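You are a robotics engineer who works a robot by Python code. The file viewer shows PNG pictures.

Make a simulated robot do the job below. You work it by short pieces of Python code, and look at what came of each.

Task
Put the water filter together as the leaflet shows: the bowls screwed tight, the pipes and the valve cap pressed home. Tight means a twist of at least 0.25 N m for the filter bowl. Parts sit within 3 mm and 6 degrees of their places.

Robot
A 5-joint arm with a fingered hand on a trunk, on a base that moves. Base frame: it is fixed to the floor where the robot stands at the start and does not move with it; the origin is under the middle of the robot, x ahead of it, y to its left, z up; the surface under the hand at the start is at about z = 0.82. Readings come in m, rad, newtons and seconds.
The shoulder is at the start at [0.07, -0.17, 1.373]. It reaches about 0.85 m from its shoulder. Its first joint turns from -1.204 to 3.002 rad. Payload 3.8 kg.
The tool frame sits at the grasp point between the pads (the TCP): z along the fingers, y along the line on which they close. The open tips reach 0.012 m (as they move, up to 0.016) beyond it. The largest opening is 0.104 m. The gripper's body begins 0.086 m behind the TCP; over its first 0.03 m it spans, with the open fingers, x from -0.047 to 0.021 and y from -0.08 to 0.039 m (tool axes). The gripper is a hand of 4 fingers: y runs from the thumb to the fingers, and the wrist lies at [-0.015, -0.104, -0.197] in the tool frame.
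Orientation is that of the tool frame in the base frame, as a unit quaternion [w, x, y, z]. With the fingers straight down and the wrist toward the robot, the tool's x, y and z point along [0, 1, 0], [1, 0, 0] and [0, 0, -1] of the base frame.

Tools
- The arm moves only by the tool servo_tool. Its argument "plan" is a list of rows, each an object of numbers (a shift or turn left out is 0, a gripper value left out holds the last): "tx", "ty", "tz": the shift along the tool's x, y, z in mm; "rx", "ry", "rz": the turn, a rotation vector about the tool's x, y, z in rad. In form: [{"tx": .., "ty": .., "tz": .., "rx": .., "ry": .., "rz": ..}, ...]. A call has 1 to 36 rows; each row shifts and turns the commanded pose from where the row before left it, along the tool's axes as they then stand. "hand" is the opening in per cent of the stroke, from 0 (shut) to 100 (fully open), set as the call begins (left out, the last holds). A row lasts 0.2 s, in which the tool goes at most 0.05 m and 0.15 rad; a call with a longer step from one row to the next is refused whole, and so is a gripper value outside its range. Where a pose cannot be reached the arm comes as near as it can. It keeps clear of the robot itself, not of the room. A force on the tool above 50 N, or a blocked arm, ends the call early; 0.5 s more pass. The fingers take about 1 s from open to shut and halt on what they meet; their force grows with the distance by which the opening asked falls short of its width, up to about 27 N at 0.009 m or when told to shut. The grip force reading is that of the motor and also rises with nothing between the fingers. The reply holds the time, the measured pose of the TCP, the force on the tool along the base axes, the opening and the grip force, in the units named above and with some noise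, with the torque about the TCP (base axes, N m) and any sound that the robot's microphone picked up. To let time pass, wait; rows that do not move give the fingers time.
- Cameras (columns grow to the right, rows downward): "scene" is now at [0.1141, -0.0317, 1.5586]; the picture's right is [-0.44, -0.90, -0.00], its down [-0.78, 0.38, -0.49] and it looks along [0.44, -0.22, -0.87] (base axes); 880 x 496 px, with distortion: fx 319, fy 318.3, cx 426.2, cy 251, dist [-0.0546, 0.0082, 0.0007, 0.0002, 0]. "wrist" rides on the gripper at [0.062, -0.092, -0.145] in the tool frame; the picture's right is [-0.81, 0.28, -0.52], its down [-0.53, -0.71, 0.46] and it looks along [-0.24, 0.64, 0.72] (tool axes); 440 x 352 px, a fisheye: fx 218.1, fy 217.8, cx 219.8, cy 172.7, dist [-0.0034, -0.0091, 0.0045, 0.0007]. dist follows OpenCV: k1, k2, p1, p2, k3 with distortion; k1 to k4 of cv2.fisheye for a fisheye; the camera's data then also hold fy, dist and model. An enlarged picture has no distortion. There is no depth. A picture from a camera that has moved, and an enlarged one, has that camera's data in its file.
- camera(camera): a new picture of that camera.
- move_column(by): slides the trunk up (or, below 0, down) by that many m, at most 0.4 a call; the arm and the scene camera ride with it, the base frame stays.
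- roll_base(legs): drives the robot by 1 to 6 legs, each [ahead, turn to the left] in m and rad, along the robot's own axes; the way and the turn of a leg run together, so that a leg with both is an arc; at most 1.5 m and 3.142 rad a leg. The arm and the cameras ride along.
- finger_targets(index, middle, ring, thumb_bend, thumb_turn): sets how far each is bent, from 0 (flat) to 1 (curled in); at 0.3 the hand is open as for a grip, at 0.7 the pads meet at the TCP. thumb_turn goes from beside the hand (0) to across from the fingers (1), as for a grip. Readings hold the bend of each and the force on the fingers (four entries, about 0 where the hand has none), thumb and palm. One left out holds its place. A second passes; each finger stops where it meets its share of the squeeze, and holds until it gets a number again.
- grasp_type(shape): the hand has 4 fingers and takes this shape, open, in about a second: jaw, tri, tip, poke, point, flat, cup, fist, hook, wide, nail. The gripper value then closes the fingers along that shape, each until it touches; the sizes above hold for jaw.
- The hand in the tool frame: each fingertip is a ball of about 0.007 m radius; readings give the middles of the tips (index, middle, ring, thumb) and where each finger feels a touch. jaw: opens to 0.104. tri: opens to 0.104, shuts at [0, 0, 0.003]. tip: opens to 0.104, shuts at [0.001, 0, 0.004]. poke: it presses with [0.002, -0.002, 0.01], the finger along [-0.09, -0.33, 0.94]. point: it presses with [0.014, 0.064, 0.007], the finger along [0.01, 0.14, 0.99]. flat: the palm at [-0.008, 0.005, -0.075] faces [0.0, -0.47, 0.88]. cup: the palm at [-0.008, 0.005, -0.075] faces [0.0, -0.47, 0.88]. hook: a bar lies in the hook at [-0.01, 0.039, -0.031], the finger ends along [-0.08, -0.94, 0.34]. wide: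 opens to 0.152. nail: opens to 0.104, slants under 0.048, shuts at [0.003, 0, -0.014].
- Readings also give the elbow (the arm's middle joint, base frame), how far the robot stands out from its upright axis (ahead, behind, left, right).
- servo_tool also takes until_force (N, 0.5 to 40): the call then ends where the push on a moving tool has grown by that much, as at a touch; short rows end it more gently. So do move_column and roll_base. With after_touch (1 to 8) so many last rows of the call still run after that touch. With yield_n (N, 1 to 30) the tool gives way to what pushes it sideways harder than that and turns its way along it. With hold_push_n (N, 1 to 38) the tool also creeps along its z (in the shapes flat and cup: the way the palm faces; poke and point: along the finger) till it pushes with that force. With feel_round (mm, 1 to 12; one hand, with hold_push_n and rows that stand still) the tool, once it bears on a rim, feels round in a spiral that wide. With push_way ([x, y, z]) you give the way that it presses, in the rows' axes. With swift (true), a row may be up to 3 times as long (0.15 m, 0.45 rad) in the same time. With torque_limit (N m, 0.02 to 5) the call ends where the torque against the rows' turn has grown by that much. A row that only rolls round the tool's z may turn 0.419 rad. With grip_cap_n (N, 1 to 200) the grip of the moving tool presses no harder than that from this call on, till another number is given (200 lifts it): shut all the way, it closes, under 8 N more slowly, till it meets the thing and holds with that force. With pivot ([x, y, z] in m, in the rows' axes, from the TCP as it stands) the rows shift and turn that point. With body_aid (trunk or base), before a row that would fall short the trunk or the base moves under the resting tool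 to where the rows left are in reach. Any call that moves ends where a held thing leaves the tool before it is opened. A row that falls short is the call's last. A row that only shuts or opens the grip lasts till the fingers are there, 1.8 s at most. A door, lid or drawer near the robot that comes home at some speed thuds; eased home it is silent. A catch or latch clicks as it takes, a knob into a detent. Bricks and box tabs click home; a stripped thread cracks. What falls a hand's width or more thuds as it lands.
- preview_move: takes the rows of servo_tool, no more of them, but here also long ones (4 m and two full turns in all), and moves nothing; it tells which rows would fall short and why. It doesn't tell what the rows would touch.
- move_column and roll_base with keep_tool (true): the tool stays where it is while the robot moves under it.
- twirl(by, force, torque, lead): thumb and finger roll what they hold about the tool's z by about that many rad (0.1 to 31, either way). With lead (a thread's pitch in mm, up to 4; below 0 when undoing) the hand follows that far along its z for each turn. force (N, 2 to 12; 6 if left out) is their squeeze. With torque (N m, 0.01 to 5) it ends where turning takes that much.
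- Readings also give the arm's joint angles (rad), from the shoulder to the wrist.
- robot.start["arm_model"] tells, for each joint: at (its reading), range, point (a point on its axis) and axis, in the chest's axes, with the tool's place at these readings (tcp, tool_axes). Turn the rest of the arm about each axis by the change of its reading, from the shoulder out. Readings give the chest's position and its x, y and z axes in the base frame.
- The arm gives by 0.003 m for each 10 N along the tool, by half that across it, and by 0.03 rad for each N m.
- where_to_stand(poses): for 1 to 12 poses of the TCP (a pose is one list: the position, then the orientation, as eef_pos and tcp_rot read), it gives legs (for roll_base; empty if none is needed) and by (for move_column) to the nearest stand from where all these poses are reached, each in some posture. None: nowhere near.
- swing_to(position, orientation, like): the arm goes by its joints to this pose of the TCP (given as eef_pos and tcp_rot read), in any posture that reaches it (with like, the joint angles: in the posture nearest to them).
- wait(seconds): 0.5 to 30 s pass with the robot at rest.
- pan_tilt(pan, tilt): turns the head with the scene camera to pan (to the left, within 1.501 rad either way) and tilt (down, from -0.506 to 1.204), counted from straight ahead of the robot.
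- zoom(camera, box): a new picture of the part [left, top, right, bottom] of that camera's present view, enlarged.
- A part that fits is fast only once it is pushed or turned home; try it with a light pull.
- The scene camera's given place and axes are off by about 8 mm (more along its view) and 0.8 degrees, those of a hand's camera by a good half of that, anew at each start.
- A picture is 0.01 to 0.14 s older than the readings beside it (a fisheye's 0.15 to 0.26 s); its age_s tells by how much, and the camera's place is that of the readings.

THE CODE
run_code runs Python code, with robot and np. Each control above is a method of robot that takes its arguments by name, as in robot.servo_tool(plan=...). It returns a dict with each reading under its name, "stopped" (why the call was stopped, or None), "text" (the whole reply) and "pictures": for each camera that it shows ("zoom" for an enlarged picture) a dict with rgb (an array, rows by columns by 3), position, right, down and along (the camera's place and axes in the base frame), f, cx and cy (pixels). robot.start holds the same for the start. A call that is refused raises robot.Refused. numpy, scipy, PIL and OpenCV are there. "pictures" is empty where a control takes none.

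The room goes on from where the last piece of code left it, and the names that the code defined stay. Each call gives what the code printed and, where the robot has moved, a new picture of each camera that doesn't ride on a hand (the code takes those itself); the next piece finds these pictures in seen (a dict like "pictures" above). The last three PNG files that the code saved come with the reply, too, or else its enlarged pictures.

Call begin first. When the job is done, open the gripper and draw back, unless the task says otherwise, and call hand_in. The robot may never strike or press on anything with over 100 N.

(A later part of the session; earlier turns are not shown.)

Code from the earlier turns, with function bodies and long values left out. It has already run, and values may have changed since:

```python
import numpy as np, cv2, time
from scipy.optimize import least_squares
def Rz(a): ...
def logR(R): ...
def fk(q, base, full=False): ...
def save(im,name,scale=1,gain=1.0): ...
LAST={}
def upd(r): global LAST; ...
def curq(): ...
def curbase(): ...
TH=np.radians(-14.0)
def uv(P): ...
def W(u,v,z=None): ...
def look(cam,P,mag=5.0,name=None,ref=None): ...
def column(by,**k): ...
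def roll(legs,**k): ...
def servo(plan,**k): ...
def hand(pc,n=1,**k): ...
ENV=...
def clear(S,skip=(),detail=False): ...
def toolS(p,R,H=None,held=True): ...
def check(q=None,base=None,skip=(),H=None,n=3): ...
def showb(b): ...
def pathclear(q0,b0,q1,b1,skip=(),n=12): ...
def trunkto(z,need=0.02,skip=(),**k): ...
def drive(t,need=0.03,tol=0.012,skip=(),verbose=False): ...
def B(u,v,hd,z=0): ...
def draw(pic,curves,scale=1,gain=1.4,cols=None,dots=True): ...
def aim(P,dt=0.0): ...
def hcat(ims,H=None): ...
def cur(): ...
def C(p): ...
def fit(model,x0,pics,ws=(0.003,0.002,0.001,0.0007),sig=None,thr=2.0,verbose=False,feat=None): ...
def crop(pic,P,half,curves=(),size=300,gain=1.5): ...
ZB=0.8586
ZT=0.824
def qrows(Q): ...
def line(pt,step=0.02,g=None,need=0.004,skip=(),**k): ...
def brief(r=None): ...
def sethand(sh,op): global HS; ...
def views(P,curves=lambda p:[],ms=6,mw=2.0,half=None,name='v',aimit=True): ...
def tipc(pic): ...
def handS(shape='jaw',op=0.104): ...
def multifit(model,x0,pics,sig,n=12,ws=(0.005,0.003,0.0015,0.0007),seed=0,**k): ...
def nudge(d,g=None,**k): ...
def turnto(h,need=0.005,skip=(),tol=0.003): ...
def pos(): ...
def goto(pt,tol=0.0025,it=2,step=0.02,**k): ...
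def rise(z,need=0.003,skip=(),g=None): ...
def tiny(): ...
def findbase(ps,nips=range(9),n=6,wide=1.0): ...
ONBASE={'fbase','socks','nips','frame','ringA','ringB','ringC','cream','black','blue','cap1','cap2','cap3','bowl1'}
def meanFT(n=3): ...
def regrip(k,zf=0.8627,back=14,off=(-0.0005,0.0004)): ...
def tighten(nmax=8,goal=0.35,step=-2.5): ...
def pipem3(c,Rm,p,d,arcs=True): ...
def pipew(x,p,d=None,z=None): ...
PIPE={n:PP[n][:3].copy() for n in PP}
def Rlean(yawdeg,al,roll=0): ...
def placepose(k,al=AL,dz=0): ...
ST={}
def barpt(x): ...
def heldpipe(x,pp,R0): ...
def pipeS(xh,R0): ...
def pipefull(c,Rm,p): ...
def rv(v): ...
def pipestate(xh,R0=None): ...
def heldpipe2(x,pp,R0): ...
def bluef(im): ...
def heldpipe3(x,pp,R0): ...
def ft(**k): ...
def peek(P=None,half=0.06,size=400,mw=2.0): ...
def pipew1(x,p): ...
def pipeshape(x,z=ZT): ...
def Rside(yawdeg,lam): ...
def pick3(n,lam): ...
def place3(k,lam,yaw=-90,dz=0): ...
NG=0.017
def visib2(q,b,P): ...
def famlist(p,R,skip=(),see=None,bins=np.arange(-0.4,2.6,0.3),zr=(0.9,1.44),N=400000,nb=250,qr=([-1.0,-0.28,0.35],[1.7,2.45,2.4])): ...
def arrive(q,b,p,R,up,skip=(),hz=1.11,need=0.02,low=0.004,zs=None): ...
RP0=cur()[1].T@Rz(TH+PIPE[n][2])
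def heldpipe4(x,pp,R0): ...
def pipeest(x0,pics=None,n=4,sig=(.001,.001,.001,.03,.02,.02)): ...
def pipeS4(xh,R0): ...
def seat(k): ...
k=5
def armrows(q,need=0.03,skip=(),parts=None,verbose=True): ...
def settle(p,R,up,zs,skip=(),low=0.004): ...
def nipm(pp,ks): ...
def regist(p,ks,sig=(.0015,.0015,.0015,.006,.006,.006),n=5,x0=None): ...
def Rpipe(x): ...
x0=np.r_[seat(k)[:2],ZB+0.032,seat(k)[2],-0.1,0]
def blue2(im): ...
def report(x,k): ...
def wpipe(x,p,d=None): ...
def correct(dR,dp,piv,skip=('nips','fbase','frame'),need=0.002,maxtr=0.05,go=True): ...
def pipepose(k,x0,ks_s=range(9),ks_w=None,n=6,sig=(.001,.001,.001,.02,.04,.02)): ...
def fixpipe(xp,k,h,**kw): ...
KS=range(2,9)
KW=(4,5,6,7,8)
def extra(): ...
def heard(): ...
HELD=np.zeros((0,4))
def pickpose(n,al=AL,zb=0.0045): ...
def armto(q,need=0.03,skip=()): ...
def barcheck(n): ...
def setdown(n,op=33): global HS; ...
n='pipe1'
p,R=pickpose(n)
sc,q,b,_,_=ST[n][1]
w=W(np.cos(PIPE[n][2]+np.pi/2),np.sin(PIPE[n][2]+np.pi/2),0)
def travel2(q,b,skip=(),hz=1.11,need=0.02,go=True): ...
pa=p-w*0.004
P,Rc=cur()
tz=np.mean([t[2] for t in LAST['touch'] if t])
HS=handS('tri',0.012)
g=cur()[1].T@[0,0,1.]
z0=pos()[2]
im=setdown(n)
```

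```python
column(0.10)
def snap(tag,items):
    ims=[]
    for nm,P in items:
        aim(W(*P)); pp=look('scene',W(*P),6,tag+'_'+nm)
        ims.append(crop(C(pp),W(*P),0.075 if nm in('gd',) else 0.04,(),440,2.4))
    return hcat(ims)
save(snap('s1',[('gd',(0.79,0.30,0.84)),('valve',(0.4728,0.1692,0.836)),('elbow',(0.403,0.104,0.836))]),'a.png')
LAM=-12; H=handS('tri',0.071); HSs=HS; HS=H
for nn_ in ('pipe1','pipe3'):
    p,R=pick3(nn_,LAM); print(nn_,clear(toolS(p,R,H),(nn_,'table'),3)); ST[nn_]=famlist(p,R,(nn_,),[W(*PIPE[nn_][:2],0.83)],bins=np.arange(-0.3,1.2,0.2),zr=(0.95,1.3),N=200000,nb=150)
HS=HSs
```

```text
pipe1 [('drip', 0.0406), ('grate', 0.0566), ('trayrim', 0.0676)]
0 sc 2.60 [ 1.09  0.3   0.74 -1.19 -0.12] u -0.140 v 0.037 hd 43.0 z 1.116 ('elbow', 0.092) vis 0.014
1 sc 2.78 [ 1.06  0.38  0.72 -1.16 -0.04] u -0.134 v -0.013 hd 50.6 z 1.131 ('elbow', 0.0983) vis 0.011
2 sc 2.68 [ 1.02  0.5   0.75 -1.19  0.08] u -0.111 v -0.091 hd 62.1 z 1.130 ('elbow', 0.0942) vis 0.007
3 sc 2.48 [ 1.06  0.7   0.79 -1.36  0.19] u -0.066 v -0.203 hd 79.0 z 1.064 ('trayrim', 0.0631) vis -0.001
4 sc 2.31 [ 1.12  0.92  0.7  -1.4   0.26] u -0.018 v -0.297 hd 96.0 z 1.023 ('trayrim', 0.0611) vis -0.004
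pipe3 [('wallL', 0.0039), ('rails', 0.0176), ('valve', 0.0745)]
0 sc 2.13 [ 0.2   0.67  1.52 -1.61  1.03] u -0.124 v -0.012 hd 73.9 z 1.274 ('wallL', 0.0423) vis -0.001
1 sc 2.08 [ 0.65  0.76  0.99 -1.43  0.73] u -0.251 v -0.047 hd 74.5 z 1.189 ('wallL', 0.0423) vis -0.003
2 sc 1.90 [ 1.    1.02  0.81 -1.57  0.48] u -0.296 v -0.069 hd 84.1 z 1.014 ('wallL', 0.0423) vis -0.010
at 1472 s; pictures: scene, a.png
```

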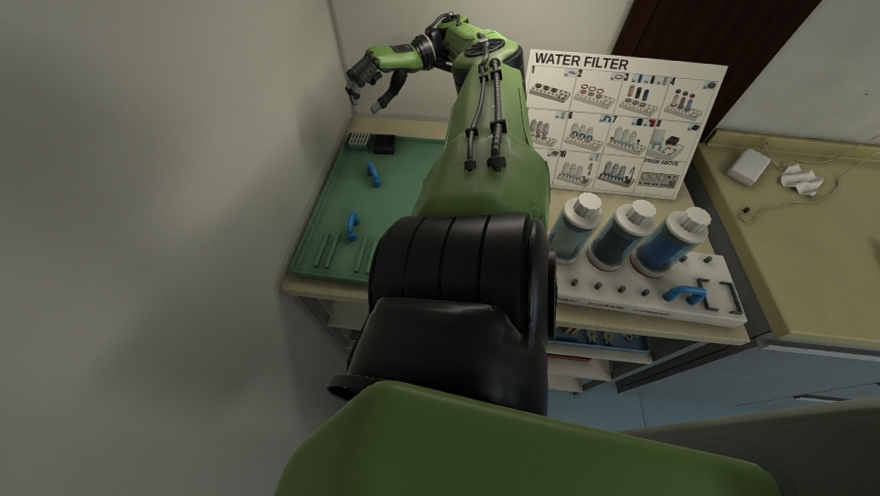

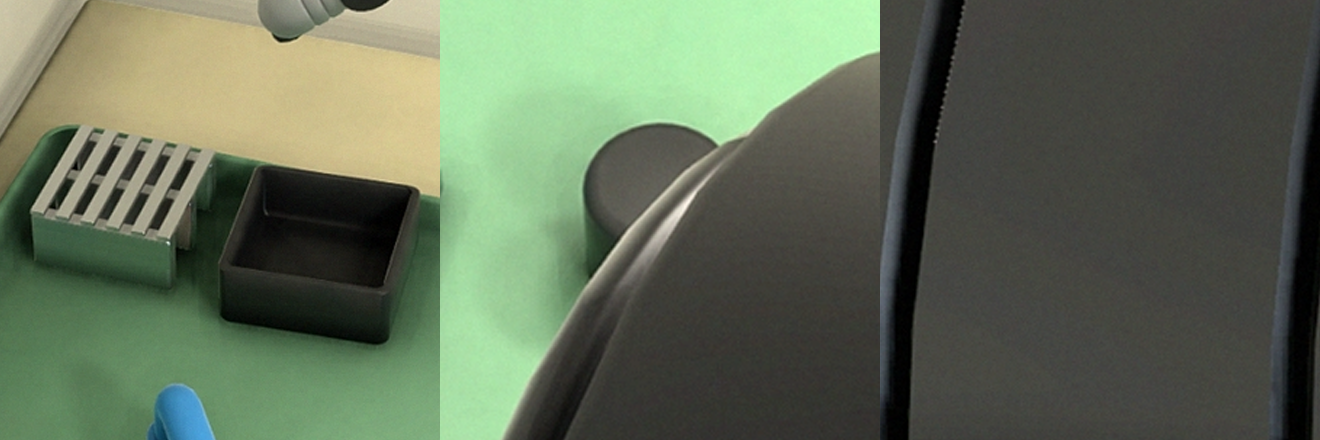

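```python
n='pipe1'; p,R=pick3(n,-12); sc,q,b,_,_=ST[n][1]
column(0.08); roll([[-0.10,0]])
sethand('tri',0.071)
b0=curbase(); bm=B(-0.2,-0.1,55); bm=np.r_[bm[:3],b0[3]]
drive(bm,need=0.02); brief()
travel2(q,b,hz=1.08,need=0.02); brief(); tiny()
```

```text
stop: None | uvz [ 0.5077 -0.194   1.1185] zT [-0.036  0.669 -0.743] yaw 93.0 F [0.7, -1.3, 0.1] T [0.0, 0.0, -0.02] op 0.0707 g 0.0 ff [0.0, 0.0, 0.1, 0.0, 0.1] q [-0.32  1.47  0.49  1.74  1.29] u -0.200 v -0.104 hd 55.0 z 1.298
travel TAD 0.022
stop: None | uvz [0.6607 0.2647 1.0805] zT [ 0.112 -0.172 -0.979] yaw 33.4 F [-0.5, 0.0, -0.8] T [-0.02, 0.0, -0.02] op 0.0707 g 0.0 ff [0.0, 0.1, 0.0, 0.0, 0.0] q [ 1.06  0.38  0.72 -1.16 -0.04] u -0.133 v -0.012 hd 50.6 z 1.367
at 1507 s; pictures: scene, a.png
```

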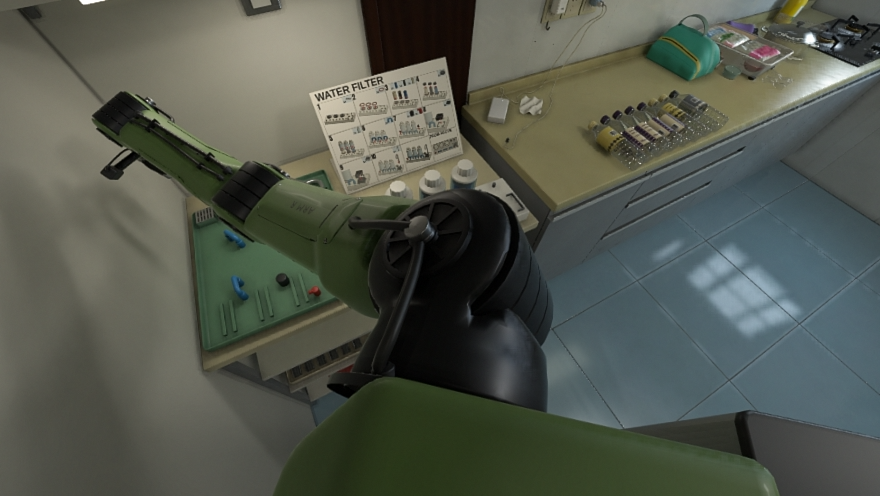

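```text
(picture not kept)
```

```python
def sink(p,R,zb,up,skip=(),low=0.003):
    goto(np.r_[p[:2],p[2]+curbase()[3]-zb],g=R.T@[0,0,1.],tol=0.0015,need=low,skip=skip)
    trunkto(curbase()[3]+p[2]+up-cur()[0][2],need=low,skip=skip); brief()
def sleevecheck(n):
    a,bw=views(p,ms=6,mw=2.0,aimit=False)
    xw=multifit(lambda x,pp:pipew(x,pp),PIPE[n],[bw],[.0015,.0015,.03],n=6,ws=(0.003,0.0015,0.0007),feat=bluef); print('wrist',(xw-PIPE[n])*[1e3,1e3,57.3],fit.info)
    P,Rc=cur(); o=[]
    for xx in (PIPE[n],xw):
        e=Rz(TH+xx[2])[:,0]; o.append([Rc.T@(W(*xx[:2],ZT+NG)+s*0.0225*e-P) for s in (1,-1)]); print(o[-1])
    return np.array(o),hcat([crop(a,p,0.07,pipew(PIPE[n],a)+tipc(a),460,2.2),crop(bw,p,0.07,pipew(xw,bw)+tipc(bw),460,2.0)])
sink(p,R,b[3],0.035); aim(p); o,im0=sleevecheck(n)
column(p[2]-cur()[0][2],until_force=2.5); brief(); o,im=sleevecheck(n); save(im,'a.png')
```

```text
stop: None | uvz [0.6595 0.2655 0.881 ] zT [ 0.12  -0.174 -0.977] yaw 33.8 F [-0.9, -0.4, -0.1] T [-0.01, -0.01, 0.0] op 0.0707 g 0.1 ff [0.0, 0.0, 0.0, 0.1, 0.0] q [ 1.05  0.38  0.74 -1.16 -0.05] u -0.134 v -0.012 hd 50.6 z 1.167
wrist [ 2.1205  1.305  -0.1912] inl 0.64 med 0.23mm
[array([0.0074, 0.0245, 0.0386]), array([ 0.0078, -0.0205,  0.0384])]
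[array([0.0072, 0.027 , 0.0386]), array([ 0.0077, -0.018 ,  0.0384])]
stop: None | uvz [0.6609 0.2659 0.8435] zT [ 0.12  -0.174 -0.977] yaw 33.9 F [0.3, -0.3, 1.4] T [0.02, 0.0, 0.01] op 0.0707 g 0.1 ff [0.0, 0.1, 0.0, 0.0, 0.1] q [ 1.05  0.38  0.74 -1.17 -0.05] u -0.132 v -0.013 hd 50.6 z 1.129
wrist [ 2.649  -0.6848 -0.2827] inl 0.71 med 0.15mm
[array([-0.0001,  0.0231,  0.0027]), array([ 0.0002, -0.0219,  0.0025])]
[array([-0.0023,  0.0249,  0.0031]), array([-0.0017, -0.0201,  0.0029])]
at 1516 s; pictures: scene, a.png
```

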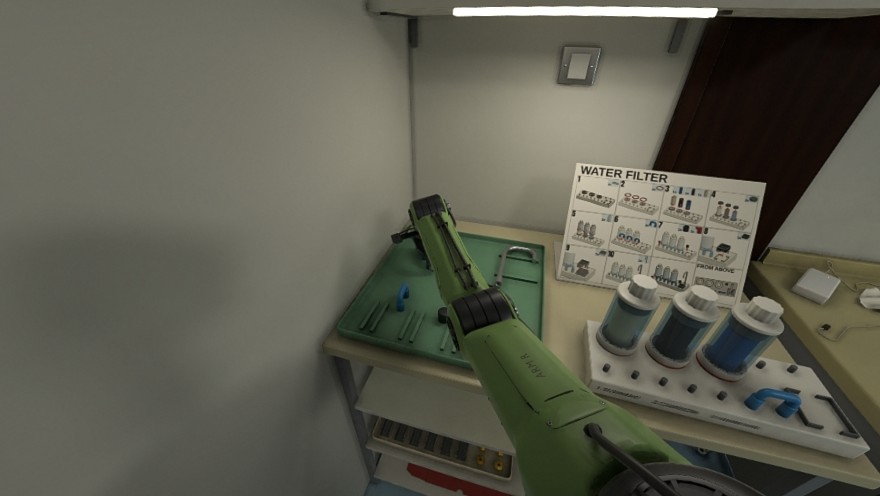

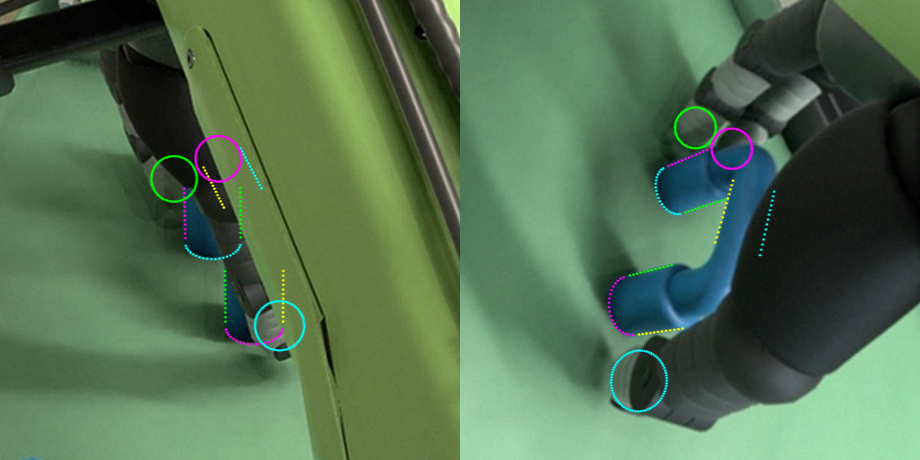

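```python
def gripsleeves(n,d):
    global RP0,HELD,HS
    Rc=cur()[1]; nudge(uv(Rc@np.r_[d[:2],0])*[1,1,0]+[0,0,d[2]])
    servo([{}]*7,hand=0,grip_cap_n=5); brief()
    servo([{}]*4,hand=0,grip_cap_n=10); brief()
    RP0=cur()[1].T@Rz(TH+PIPE[n][2])
    column(0.004); upd(robot.wait(seconds=1.5)); brief()
    xh,im=pipeest(np.r_[0.0015,0.0015,0.003,0,0,0])
    del ENV[n]; HELD=pipeS4(np.r_[0.0005,0,0.004,0,0,0],RP0); HS=handS('tri',0.056)
    return xh,im
xh,im=gripsleeves(n,[-0.002,0.0005,0.0015]); save(im,'a.png')
```

```text
stop: None | uvz [0.6605 0.2652 0.8437] zT [ 0.12  -0.174 -0.977] yaw 33.8 F [0.14, -0.01, -0.02] T [0.0, -0.02, 0.0] op 0.056 g 4.8 ff [2.7, 1.8, 0.0, 0.1, 4.4] q [ 1.06  0.38  0.73 -1.16 -0.05] u -0.132 v -0.013 hd 50.6 z 1.129
    touch [[0.007, 0.0307, 0.0039], [-0.005, 0.0289, 0.0026], None, [0.0, -0.03, 0.003]]
stop: None | uvz [0.6605 0.2652 0.8436] zT [ 0.12  -0.174 -0.977] yaw 33.8 F [0.43, -0.12, -0.11] T [0.04, -0.01, 0.0] op 0.0535 g 10.0 ff [5.8, 3.8, 0.0, 0.1, 9.9] q [ 1.06  0.38  0.73 -1.16 -0.05] u -0.132 v -0.013 hd 50.6 z 1.129
    touch [[0.0076, 0.031, 0.0035], [-0.0051, 0.029, 0.003], None, [0.0016, -0.0298, 0.0026]]
stop: None | uvz [0.6635 0.2645 0.8488] zT [ 0.12  -0.174 -0.977] yaw 33.8 F [-0.09, 0.2, 0.0] T [-0.01, 0.01, -0.03] op 0.0535 g 10.0 ff [5.8, 3.8, 0.0, 0.0, 10.0] q [ 1.06  0.38  0.73 -1.16 -0.05] u -0.134 v -0.013 hd 50.6 z 1.132
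    touch [[0.0074, 0.0319, 0.0041], [-0.0043, 0.0296, 0.0031], None, [0.0009, -0.0307, 0.0027]]
in hand [1.9 0.5 2.3] [ 0.6  0.1 -0.4] inl 0.69 med 0.11mm
at 1521 s; pictures: scene, a.png
```

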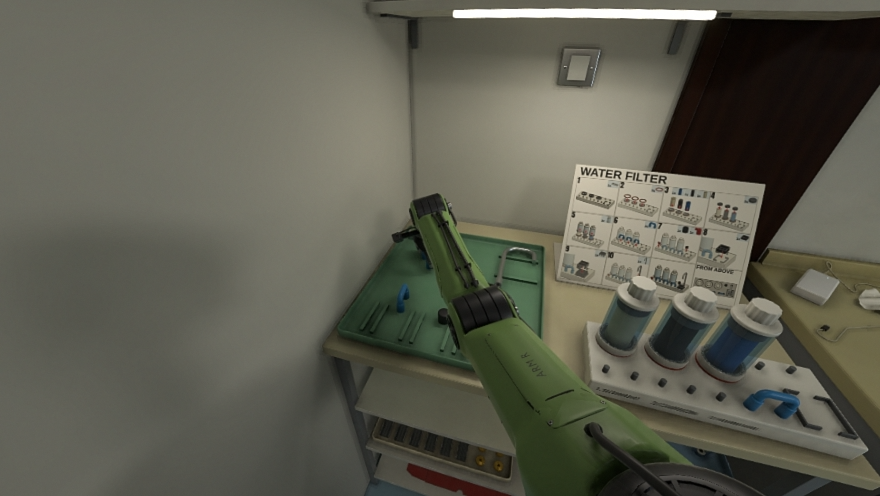

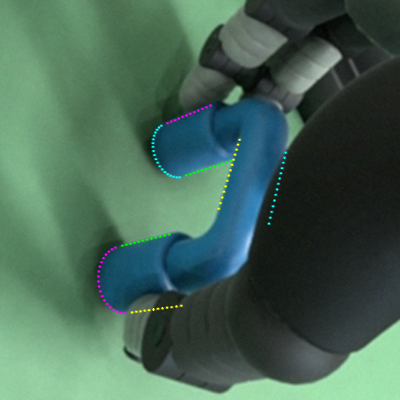

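```python
def standfor(p,R,q0,hd):
    """base pose with heading hd that gives p,R in a posture near q0"""
    def f(x):
        b=np.array([x[5],x[6],TH+np.radians(hd),x[7]]); P,Rq=fk(x[:5],b); return np.r_[(P-p)*100,logR(Rq@R.T)*30,(x[:5]-q0)*0.05]
    P0=fk(q0,np.array([0,0,TH+np.radians(hd),0]))[0]
    s=least_squares(f,np.r_[q0,p-P0]); x=s.x; b=np.array([x[5],x[6],TH+np.radians(hd),x[7]]); print('stand',x[:5].round(2),showb(b),'%.4f'%np.linalg.norm(s.fun[:6]),check(x[:5],b,('nips','fbase'),n=2)); return x[:5],b
QPL=np.array([-0.81,2.06,1.03,0.88,1.44])
def toseat(k,lam):
    global p,R,q,b
    p,R=place3(k,lam,90.7); q,b=standfor(p,R,QPL,48.8)
    rise(1.09)
    travel2(q,b,hz=1.2,need=0.03); brief()
    sink(p,R,b[3],0.032); aim(p)
k=3; toseat(k,-9.5)
x0=np.r_[seat(k)[:2],ZB+0.032,seat(k)[2],0,0]; KS=(0,1,2,3,4,7,8); KW=(1,2,3,4,7,8)
xp,im=pipepose(k,x0,KS,KW,n=12,sig=(.002,.0015,.0015,.02,.06,.02)); save(im,'a.png')
```

```text
stand [-0.8   2.07  1.02  0.87  1.43] u -0.369 v -0.321 hd 48.8 z 1.091 0.0000 {'hand': [('pipe2', 0.0094), ('bowl3', 0.0107)], 'arm': [('bowl2', 0.0522), ('cap1', 0.0749)], 'body': [('table', 0.4072)]}
travel TDA 0.031
Traceback (most recent call last):
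  File "code221", line 14, in <module>
    k=3; toseat(k,-9.5)
         ~~~~~~^^^^^^^^
  File "code221", line 12, in toseat
    travel2(q,b,hz=1.2,need=0.03); brief()
    ~~~~~~~^^^^^^^^^^^^^^^^^^^^^^
  File "code205", line 1, in armto
    def armto(q,need=0.03,skip=()): return armrows(q,need,skip,verbose=False)
                                           ~~~~~~~^^^^^^^^^^^^^^^^^^^^^^^^^^^
  File "code192", line 9, in armrows
    if LAST['stopped'] or np.abs(curq()-q1).max()>0.25: raise RuntimeError('arm left the path')
                                                        ^^^^^^^^^^^^^^^^^^^^^^^^^^^^^^^^^^^^^^^
RuntimeError: arm left the path
at 1536 s; pictures: scene
```

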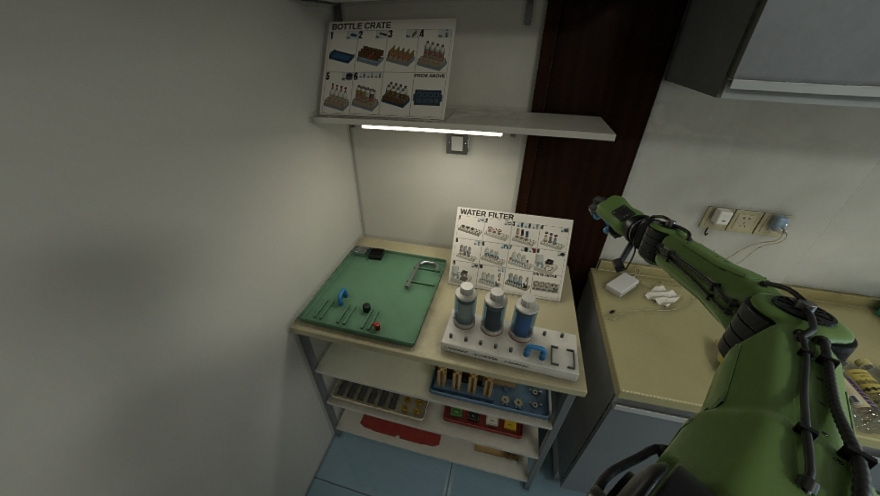

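```python
brief(); print(LAST['stopped']); print(extra()); print(check()); tiny()
```

```text
stop: None | uvz [ 0.5587 -0.5069  1.2365] zT [ 0.78  -0.144 -0.609] yaw 49.3 F [0.1, 1.6, 0.1] T [-0.01, -0.01, -0.02] op 0.0534 g 9.7 ff [6.4, 5.0, 0.0, 0.0, 9.8] q [-0.08  1.41  0.92  0.08  0.86] u -0.371 v -0.319 hd 48.9 z 1.413
    touch [[0.0068, 0.0305, 0.0048], [-0.0054, 0.0288, 0.0039], None, [0.0006, -0.0305, 0.0031]]
    out of reach, approached as far as the arm can row 4 (row 4: the arm can't take that pose from this posture; short by 0.007 m and 0.035 rad)
None
['touch: [[0.0068, 0.0305, 0.0048], [-0.0054, 0.0288, 0.0039], -, [0.0006, -0.0305, 0.0031]]', "out of reach, approached as far as the arm can: row 4 (row 4: the arm can't take that pose from this posture; short by 0.007 m and 0.035 rad)"]
{'hand': [('cabinet', 0.1397), ('shelf', 0.1633), ('bowl2', 0.2535)], 'arm': [('cabinet', 0.1862), ('bowl2', 0.3068)], 'body': [('table', 0.4088)]}
at 1536 s; pictures: a.png
```

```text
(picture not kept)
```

```python
def armrows(q,need=0.03,skip=(),verbose=True):
    q=np.array(q,float)
    for it in range(14):
        q0=curq(); d=np.abs(q-q0).max()
        if d<0.03: return LAST
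        m=pathclear(q0,curbase(),q,curbase(),skip)
        if m[0]<need: raise RuntimeError('arm path too close %s'%(m,))
        q1=q0+(q-q0)/np.ceil(d/0.55); nn=int(np.ceil(np.abs(q1-q0).max()/0.06))+1
        servo(qrows([q0+(q1-q0)*t for t in np.linspace(0,1,nn)])+[{}])
        e=np.abs(curq()-q1).max()
        if verbose or e>0.1: print(curq().round(2),q1.round(2),'trunk %.3f'%curbase()[3],LAST['stopped'],[x[:60] for x in extra() if 'reach' in x])
        if LAST['stopped']: raise RuntimeError('arm stopped')
        if np.abs(curq()-q).max()>d-0.01 and e>0.1: raise RuntimeError('arm makes no way')
    raise RuntimeError('arm did not arrive')
armrows(q,0.05); brief()
sink(p,R,b[3],0.032); aim(p)
x0=np.r_[seat(k)[:2],ZB+0.032,seat(k)[2],0,0]; KS=(0,1,2,3,4,7,8); KW=(1,2,3,4,7,8)
xp,im=pipepose(k,x0,KS,KW,n=12,sig=(.002,.0015,.0015,.02,.06,.02)); save(im,'a.png')
```

```text
[-0.45  1.74  0.96  0.48  1.15] [-0.44  1.74  0.97  0.47  1.15] trunk 1.410 None []
[-0.81  2.07  1.03  0.86  1.42] [-0.8   2.07  1.02  0.87  1.43] trunk 1.412 None []
stop: None | uvz [ 0.3935 -0.3073  1.1946] zT [ 0.167 -0.003 -0.986] yaw 88.9 F [0.6, 0.1, 0.0] T [0.02, -0.03, -0.03] op 0.0529 g 9.8 ff [5.7, 3.8, 0.1, 0.1, 8.8] q [-0.81  2.07  1.03  0.86  1.42] u -0.372 v -0.320 hd 48.9 z 1.412
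    touch [[0.0065, 0.0307, 0.0057], [-0.0062, 0.0291, 0.004], None, [0.0008, -0.0299, 0.0026]]
stop: None | uvz [ 0.3933 -0.3072  0.9127] zT [ 0.167 -0.006 -0.986] yaw 88.3 F [0.5, -0.2, 0.5] T [0.01, 0.03, 0.02] op 0.0525 g 9.9 ff [6.1, 4.3, 0.0, 0.0, 9.8] q [-0.81  2.06  1.04  0.86  1.43] u -0.371 v -0.319 hd 48.9 z 1.130
    touch [[0.0076, 0.0313, 0.0038], [-0.0053, 0.0289, 0.0038], None, [0.001, -0.0304, 0.0032]]
  reg scene [0, 1, 2, 3, 4, 7, 8] [ 0.5  0.3 -0.2] [ 0.  -0.2  0.5] inl 1.00 med 0.05mm
  reg wrist [1, 2, 3, 4, 7] [ 0.3 -0.4  0.8] [-0.1  7.3  1.4] inl 0.77 med 0.13mm
pipe: off u -3.8 v 1.5, foot over base 32.5 mm, yaw -0.2 roll 0.1 pitch 0.0 deg inl 0.87 med 0.11mm
at 1546 s; pictures: scene, a.png
```

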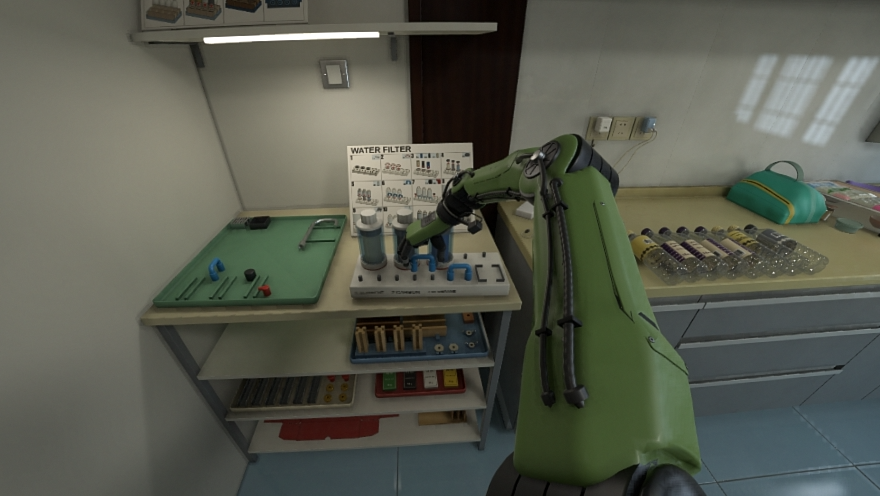

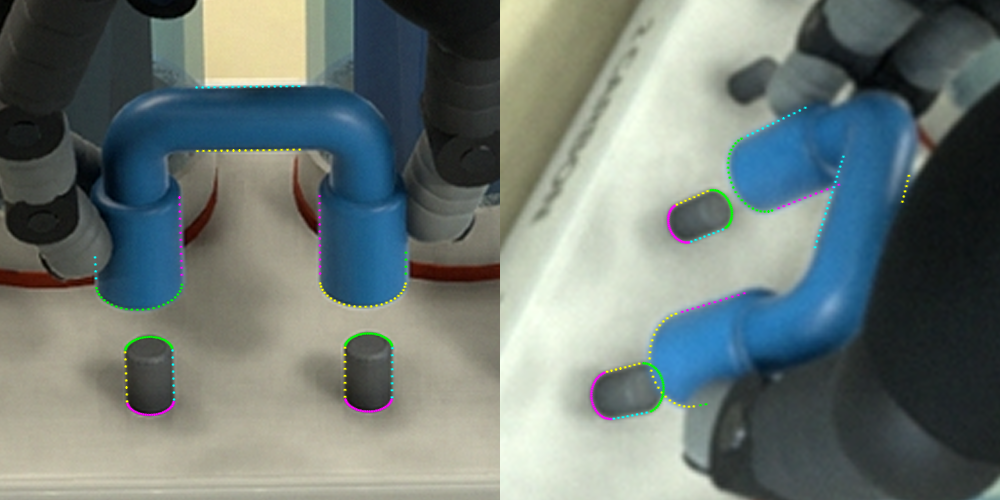

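```python
s=seat(k); nudge([*(s[:2]-xp[:2]),0]); column(-0.0145)
xt=np.r_[s[:2],ZB+0.018,xp[3:]]
xp,im=pipepose(k,xt,KS,(1,2,7)+(3,4)); brief(); save(im,'a.png')
```

```text
reg scene [0, 1, 2, 3, 4, 7, 8] [ 0.6  0.3 -0.1] [-0.4  2.   0.3] inl 0.91 med 0.06mm
  reg wrist [1, 2, 7, 3, 4] [ 1.1 -1.  -0.4] [ 2.1  3.3 -0.5] inl 0.62 med 0.12mm
pipe: off u 0.4 v 0.4, foot over base 18.7 mm, yaw -1.2 roll 0.9 pitch 0.5 deg inl 0.77 med 0.15mm
stop: None | uvz [ 0.3971 -0.3076  0.8988] zT [ 0.17  -0.014 -0.985] yaw 86.9 F [0.0, 0.3, -1.1] T [0.02, 0.0, 0.0] op 0.053 g 10.3 ff [6.6, 5.5, 0.0, 0.0, 9.6] q [-0.81  2.07  1.03  0.85  1.45] u -0.370 v -0.319 hd 48.9 z 1.115
    touch [[0.0062, 0.031, 0.0036], [-0.0049, 0.0289, 0.0036], None, [0.0001, -0.0299, 0.0022]]
at 1548 s; pictures: scene, a.png
```

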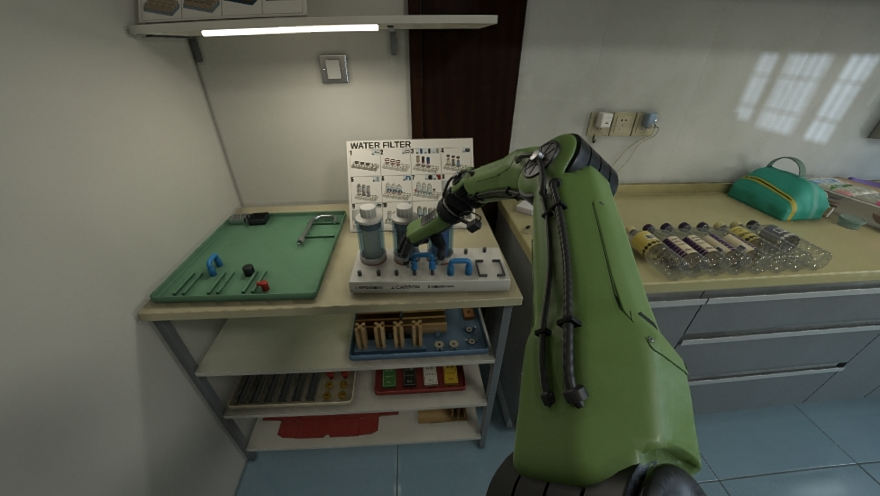

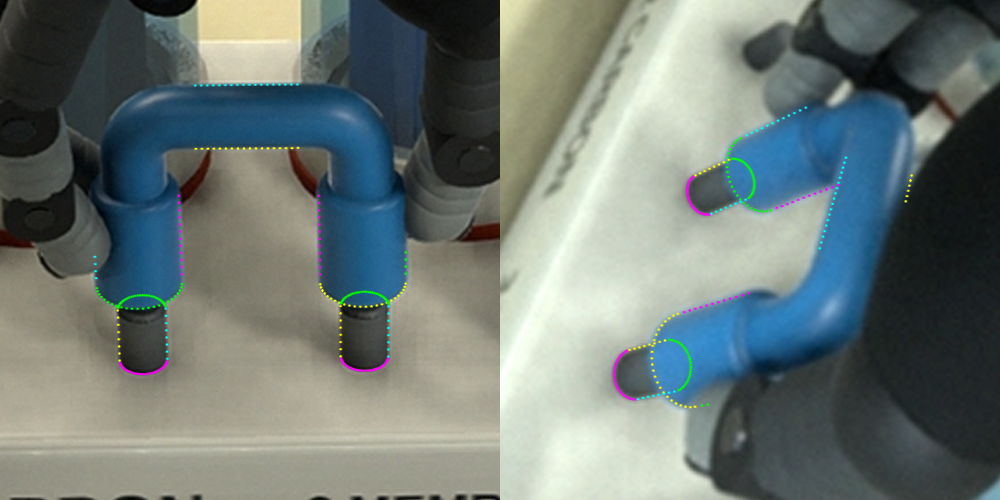

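```python
def presshome(top=8,nmax=12,pull=1.5):
    snapd=False
    for i in range(nmax):
        column(-0.001,until_force=14); h=heard(); st=LAST['stopped']; F,T=meanFT(1); h+=heard(); snapd|=bool(h)
        print('press',pos()[2].round(4),F,st,h)
        if st or F[2]>top or np.hypot(*F[:2])>5.5: break
    if pull and snapd:
        for i in range(12):
            column(0.002 if F[2]>3 else 0.001); h=heard(); F,T=meanFT(1); h+=heard(); print('pull',pos()[2].round(4),F,h)
            if F[2]<-pull or h: break
    return snapd
nudge([-0.0005,-0.0003,0])
column(-0.0155,until_force=3); brief(); F,T=meanFT(1); print(F,heard())
if not LAST['stopped'] and F[2]<1:
    servo([{}]*4,hand=0,grip_cap_n=18); print(presshome())
a=C(look('scene',W(*seat(k)[:2],ZB+0.015),6)); save(crop(a,W(*seat(k)[:2],ZB+0.015),0.05,wpipe(np.r_[seat(k)[:2],ZB,seat(k)[2],0,0],a),480,1.9),'a.png')
```

```text
stop: None | uvz [ 0.3983 -0.3078  0.8827] zT [ 0.17  -0.014 -0.985] yaw 86.9 F [0.0, -0.6, -0.7] T [0.0, -0.01, 0.02] op 0.053 g 10.3 ff [6.5, 5.5, 0.0, 0.0, 9.7] q [-0.81  2.06  1.03  0.85  1.45] u -0.371 v -0.319 hd 48.9 z 1.101
    touch [[0.0067, 0.031, 0.0035], [-0.0047, 0.0292, 0.004], None, [-0.0004, -0.0309, 0.0033]]
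[ 1.1  -0.47 -0.36] []
press 0.8811 [ 0.7  -1.27  0.19] None []
press 0.8801 [ 0.75 -0.54  0.77] None []
press 0.88 [ 0.25 -0.18  1.09] None []
press 0.8781 [ 1.06 -1.63  2.05] None []
press 0.8781 [ 2.87 -1.25  3.41] None []
press 0.8776 [ 2.72 -1.33  5.05] None ['heard: snap']
press 0.8784 [ 2.49 -2.88  6.26] None []
press 0.8782 [ 2.28 -2.37  7.91] None []
press 0.878 [ 2.11 -1.94  9.8 ] None []
pull 0.8782 [ 1.7  -2.65  6.7 ] []
pull 0.8786 [ 2.48 -1.43  3.1 ] []
pull 0.8789 [ 2.96 -1.8   0.28] []
pull 0.8785 [ 3.35 -1.44 -0.67] []
pull 0.8786 [ 3.21 -1.68 -1.89] []
True
at 1567 s; pictures: scene, a.png
```

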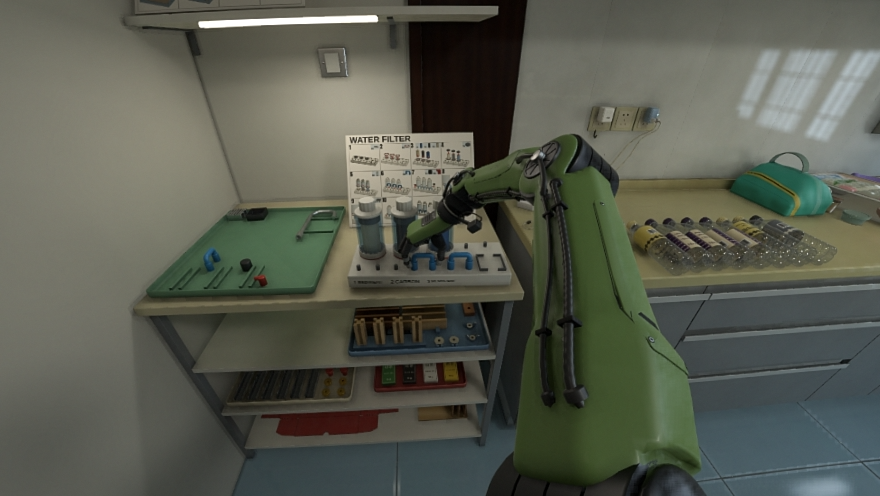

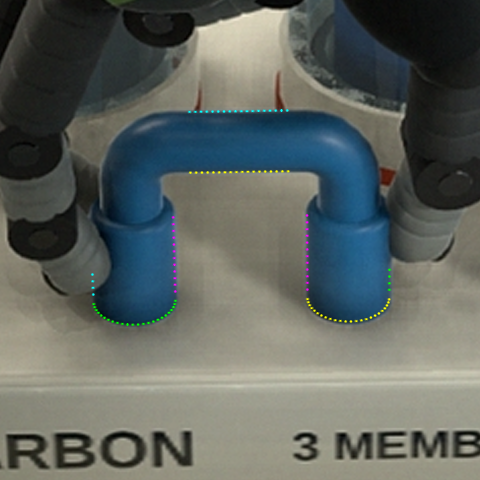

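```python
def letgo(n,k):
    global HELD,HS
    column(-0.002); hand(63,5); HELD=np.zeros((0,4)); HS=handS('tri',0.066)
    column(0.06,until_force=3); brief(); ENV[n]=pipeshape(seat(k),ZB); ONBASE.add(n)
letgo('pipe1',3)
a=C(look('scene',W(0.41,-0.32,ZB+0.015),4.5)); x,m=findbase([a],nips=[0,1,2,7,8]); save(draw(a,m(x,a),1,1.6),'a.png')
n='pipe3'; sethand('tri',0.071); p,R=pick3(n,-9); print(clear(toolS(p,R),(n,'table'),3))
SP=famlist(p,R,(n,),[W(*PIPE[n][:2],0.83)],bins=np.arange(0.3,1.2,0.15),zr=(0.95,1.3),N=200000,nb=150)
```

```text
stop: None | uvz [ 0.3972 -0.3074  0.9385] zT [ 0.163 -0.008 -0.987] yaw 87.0 F [0.2, 0.2, 0.8] T [-0.02, 0.01, -0.01] op 0.0654 g 0.0 ff [0.0, 0.0, 0.0, 0.0, 0.0] q [-0.81  2.07  1.02  0.86  1.45] u -0.372 v -0.319 hd 48.9 z 1.153
base: du 0.5 dv -2.8 mm, yaw -0.56 deg inl 1.00 med 0.06mm
[('wallL', 0.0117), ('rails', 0.0176), ('valve', 0.0722)]
0 sc 2.41 [ 0.8   0.73  1.06 -1.53  0.6 ] u -0.273 v -0.016 hd 68.1 z 1.115 ('wallL', 0.0527) vis 0.002
1 sc 2.30 [ 0.65  0.76  0.99 -1.46  0.84] u -0.212 v -0.121 hd 80.3 z 1.190 ('wallL', 0.0527) vis -0.002
2 sc 2.21 [ 1.06  0.95  0.77 -1.49  0.45] u -0.318 v -0.038 hd 78.4 z 1.023 ('wallL', 0.0527) vis -0.006
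at 1574 s; pictures: scene, a.png
```

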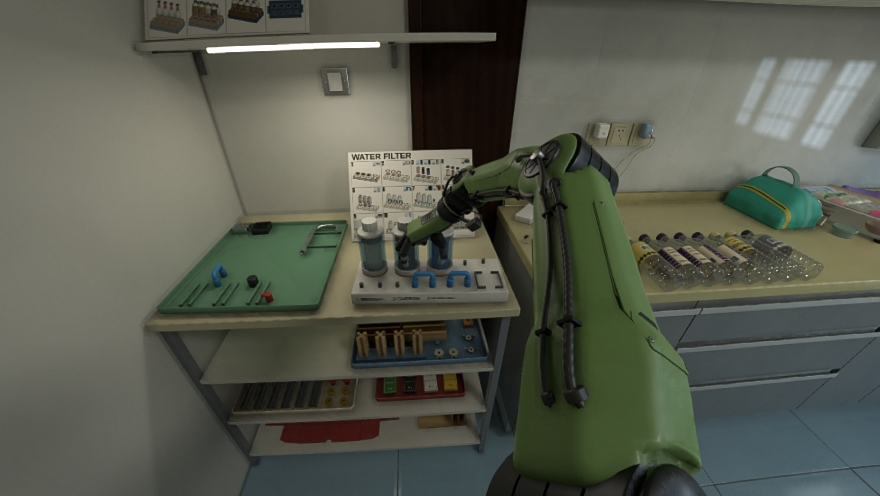

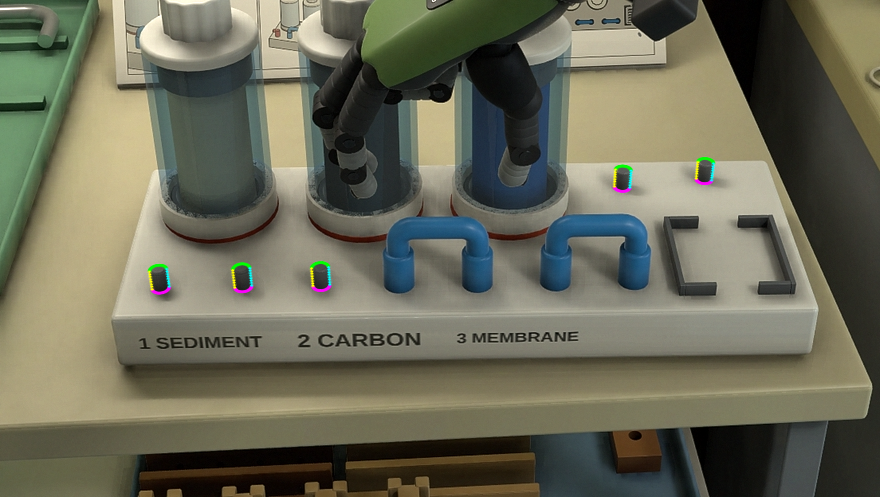

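```python
ITEMS=[('gd',(0.79,0.30,0.84)),('valve',(0.4728,0.1692,0.836)),('elbow',(0.403,0.104,0.836)),('spout',(0.70,0.04,0.84))]
snap('s2',ITEMS)
sc,q,b,_,_=SP[0]
column(0.25)
bb=b.copy(); bb[2]-=0.06
travel2(q,bb,hz=1.09,need=0.025); brief()
turnto(b[2],need=0.005); brief()
sink(p,R,b[3],0.035); aim(p); o,im0=sleevecheck(n)
column(p[2]-cur()[0][2],until_force=2.5); brief(); o,im=sleevecheck(n); save(im,'a.png')
```

```text
travel TAD 0.026
stop: None | uvz [0.5116 0.2303 1.0872] zT [ 0.005 -0.159 -0.987] yaw 2.1 F [-0.1, 0.9, 0.8] T [0.02, 0.01, 0.01] op 0.0698 g 0.0 ff [0.1, 0.0, 0.0, 0.0, 0.0] q [ 0.8   0.73  1.06 -1.53  0.59] u -0.272 v -0.014 hd 64.9 z 1.359
stop: None | uvz [0.4956 0.2731 1.0877] zT [ 0.014 -0.156 -0.988] yaw 5.4 F [0.5, -1.5, -0.2] T [-0.01, -0.02, 0.02] op 0.0698 g 0.0 ff [0.0, 0.0, 0.0, 0.0, 0.1] q [ 0.8   0.73  1.06 -1.53  0.59] u -0.272 v -0.016 hd 68.1 z 1.359
stop: None | uvz [0.4958 0.2749 0.8816] zT [ 0.017 -0.153 -0.988] yaw 5.7 F [0.1, -0.3, -0.3] T [0.0, 0.03, 0.01] op 0.0698 g 0.2 ff [0.1, 0.0, 0.0, 0.1, 0.1] q [ 0.8   0.72  1.06 -1.53  0.59] u -0.274 v -0.016 hd 68.1 z 1.153
wrist [0.5888 0.5062 0.3073] inl 0.91 med 0.10mm
[array([0.005 , 0.0238, 0.0386]), array([ 0.0054, -0.0212,  0.0385])]
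[array([0.0055, 0.0244, 0.0385]), array([ 0.0057, -0.0206,  0.0385])]
stop: None | uvz [0.4964 0.2743 0.8444] zT [ 0.014 -0.154 -0.988] yaw 5.7 F [-0.1, -0.4, -0.1] T [0.01, 0.01, -0.02] op 0.0698 g 0.1 ff [0.1, 0.0, 0.0, 0.0, 0.0] q [ 0.8   0.72  1.06 -1.52  0.59] u -0.273 v -0.017 hd 68.1 z 1.117
wrist [3.0784 0.456  0.4139] inl 0.83 med 0.17mm
[array([0.0001, 0.0221, 0.0034]), array([ 0.0006, -0.0229,  0.0034])]
[array([0.0004, 0.0252, 0.0033]), array([ 0.0006, -0.0198,  0.0034])]
at 1611 s; pictures: scene, a.png
```

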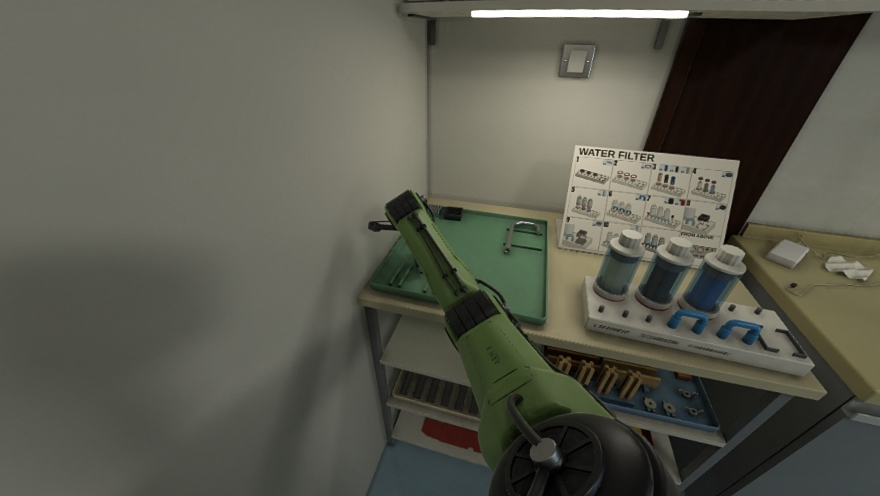

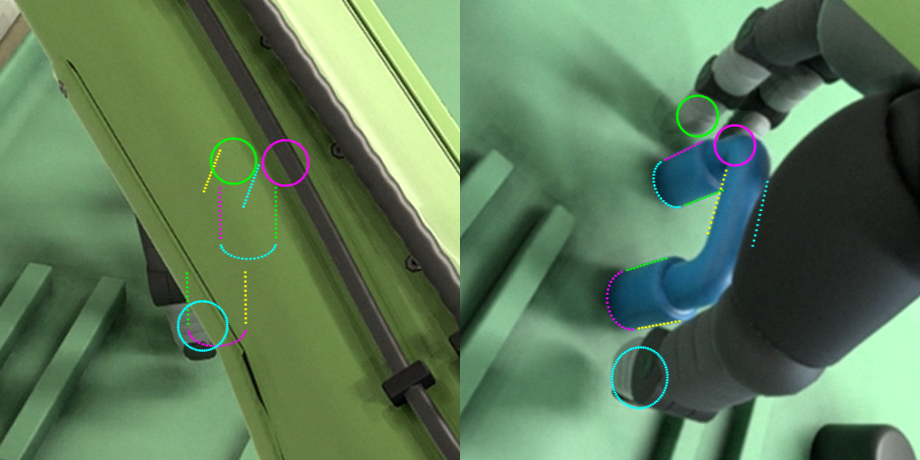

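```python
xh,im=gripsleeves(n,[-0.0005,0.001,0.001])
assert all(LAST['touch'][i] is not None for i in (0,1,3)) and LAST['opening']>0.05
column(0.06); turnto(curbase()[2]-0.06,need=0.006)
k=1; toseat(k,-7.5)
x0=np.r_[seat(k)[:2],ZB+0.032,seat(k)[2],0,0]; KS=(0,1,2,7,8); KW=(0,1,2)
xp,im2=pipepose(k,x0,KS,KW,n=12,sig=(.002,.0015,.0015,.02,.06,.02)); save(hcat([im,im2],450),'a.png')
```

```text
stop: None | uvz [0.4984 0.2743 0.8461] zT [ 0.017 -0.153 -0.988] yaw 5.7 F [0.0, -0.13, 0.49] T [-0.02, -0.01, 0.03] op 0.0554 g 4.4 ff [2.2, 2.2, 0.1, 0.1, 4.7] q [ 0.81  0.73  1.05 -1.52  0.59] u -0.273 v -0.017 hd 68.1 z 1.117
    touch [[0.0066, 0.0301, 0.0051], [-0.0042, 0.0296, 0.0026], None, [0.0012, -0.0314, 0.0031]]
stop: None | uvz [0.4983 0.2745 0.8462] zT [ 0.017 -0.153 -0.988] yaw 5.7 F [0.02, 0.04, 0.33] T [-0.03, 0.01, -0.01] op 0.0539 g 9.7 ff [4.4, 4.0, 0.1, 0.0, 9.3] q [ 0.81  0.73  1.05 -1.52  0.59] u -0.273 v -0.017 hd 68.1 z 1.117
    touch [[0.0061, 0.0298, 0.0055], [-0.006, 0.0309, 0.0043], None, [0.0007, -0.0296, 0.0033]]
stop: None | uvz [0.4981 0.2745 0.8483] zT [ 0.017 -0.153 -0.988] yaw 5.7 F [0.01, -0.01, -0.11] T [0.01, 0.02, 0.02] op 0.0535 g 10.1 ff [5.3, 5.3, 0.1, 0.1, 9.8] q [ 0.81  0.73  1.05 -1.52  0.59] u -0.273 v -0.015 hd 68.1 z 1.120
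    touch [[0.0058, 0.0296, 0.0049], [-0.0057, 0.03, 0.004], None, [-0.0005, -0.0311, 0.0032]]
in hand [1.  1.4 1.9] [-1.3  0.6 -0. ] inl 0.72 med 0.07mm
stand [-0.81  2.06  1.04  0.89  1.44] u -0.357 v -0.229 hd 48.8 z 1.100 0.0000 {'hand': [('bowl1', 0.0078), ('bowl3', 0.0085)], 'arm': [('bowl2', 0.0373), ('bowl3', 0.0477)], 'body': [('wallL', 0.3215)]}
travel TAD 0.045
stop: None | uvz [ 0.4033 -0.2181  1.197 ] zT [ 0.125 -0.006 -0.992] yaw 88.4 F [-0.3, 0.2, 0.1] T [0.0, 0.01, -0.02] op 0.0525 g 10.2 ff [5.9, 5.9, 0.0, 0.1, 9.5] q [-0.82  2.06  1.03  0.89  1.44] u -0.354 v -0.228 hd 48.8 z 1.421
    touch [[0.0061, 0.0303, 0.0042], [-0.0057, 0.0296, 0.0039], None, [-0.0005, -0.03, 0.0028]]
stop: None | uvz [ 0.399  -0.2167  0.913 ] zT [ 0.137  0.    -0.991] yaw 89.8 F [0.2, 0.6, -0.9] T [0.02, 0.01, 0.01] op 0.0531 g 10.4 ff [6.5, 5.8, 0.1, 0.0, 9.9] q [-0.81  2.06  1.05  0.88  1.42] u -0.354 v -0.230 hd 48.8 z 1.135
    touch [[0.0059, 0.0305, 0.0037], [-0.0062, 0.0297, 0.004], None, [0.0001, -0.0288, 0.003]]
  reg scene [0, 1, 2] [0.  0.2 0.1] [-0.1 -0.   0.2] inl 1.00 med 0.05mm
  reg wrist [0, 1, 2] [ 0.2 -0.6  1.7] [-12.9  14.5  -6.9] inl 0.86 med 0.07mm
<string>:64: RuntimeWarning: invalid value encountered in sqrt
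pipe: off u 0.9 v 0.7, foot over base 31.7 mm, yaw 1.5 roll -2.2 pitch -0.2 deg inl 0.77 med 0.16mm
at 1648 s; pictures: scene, a.png
```

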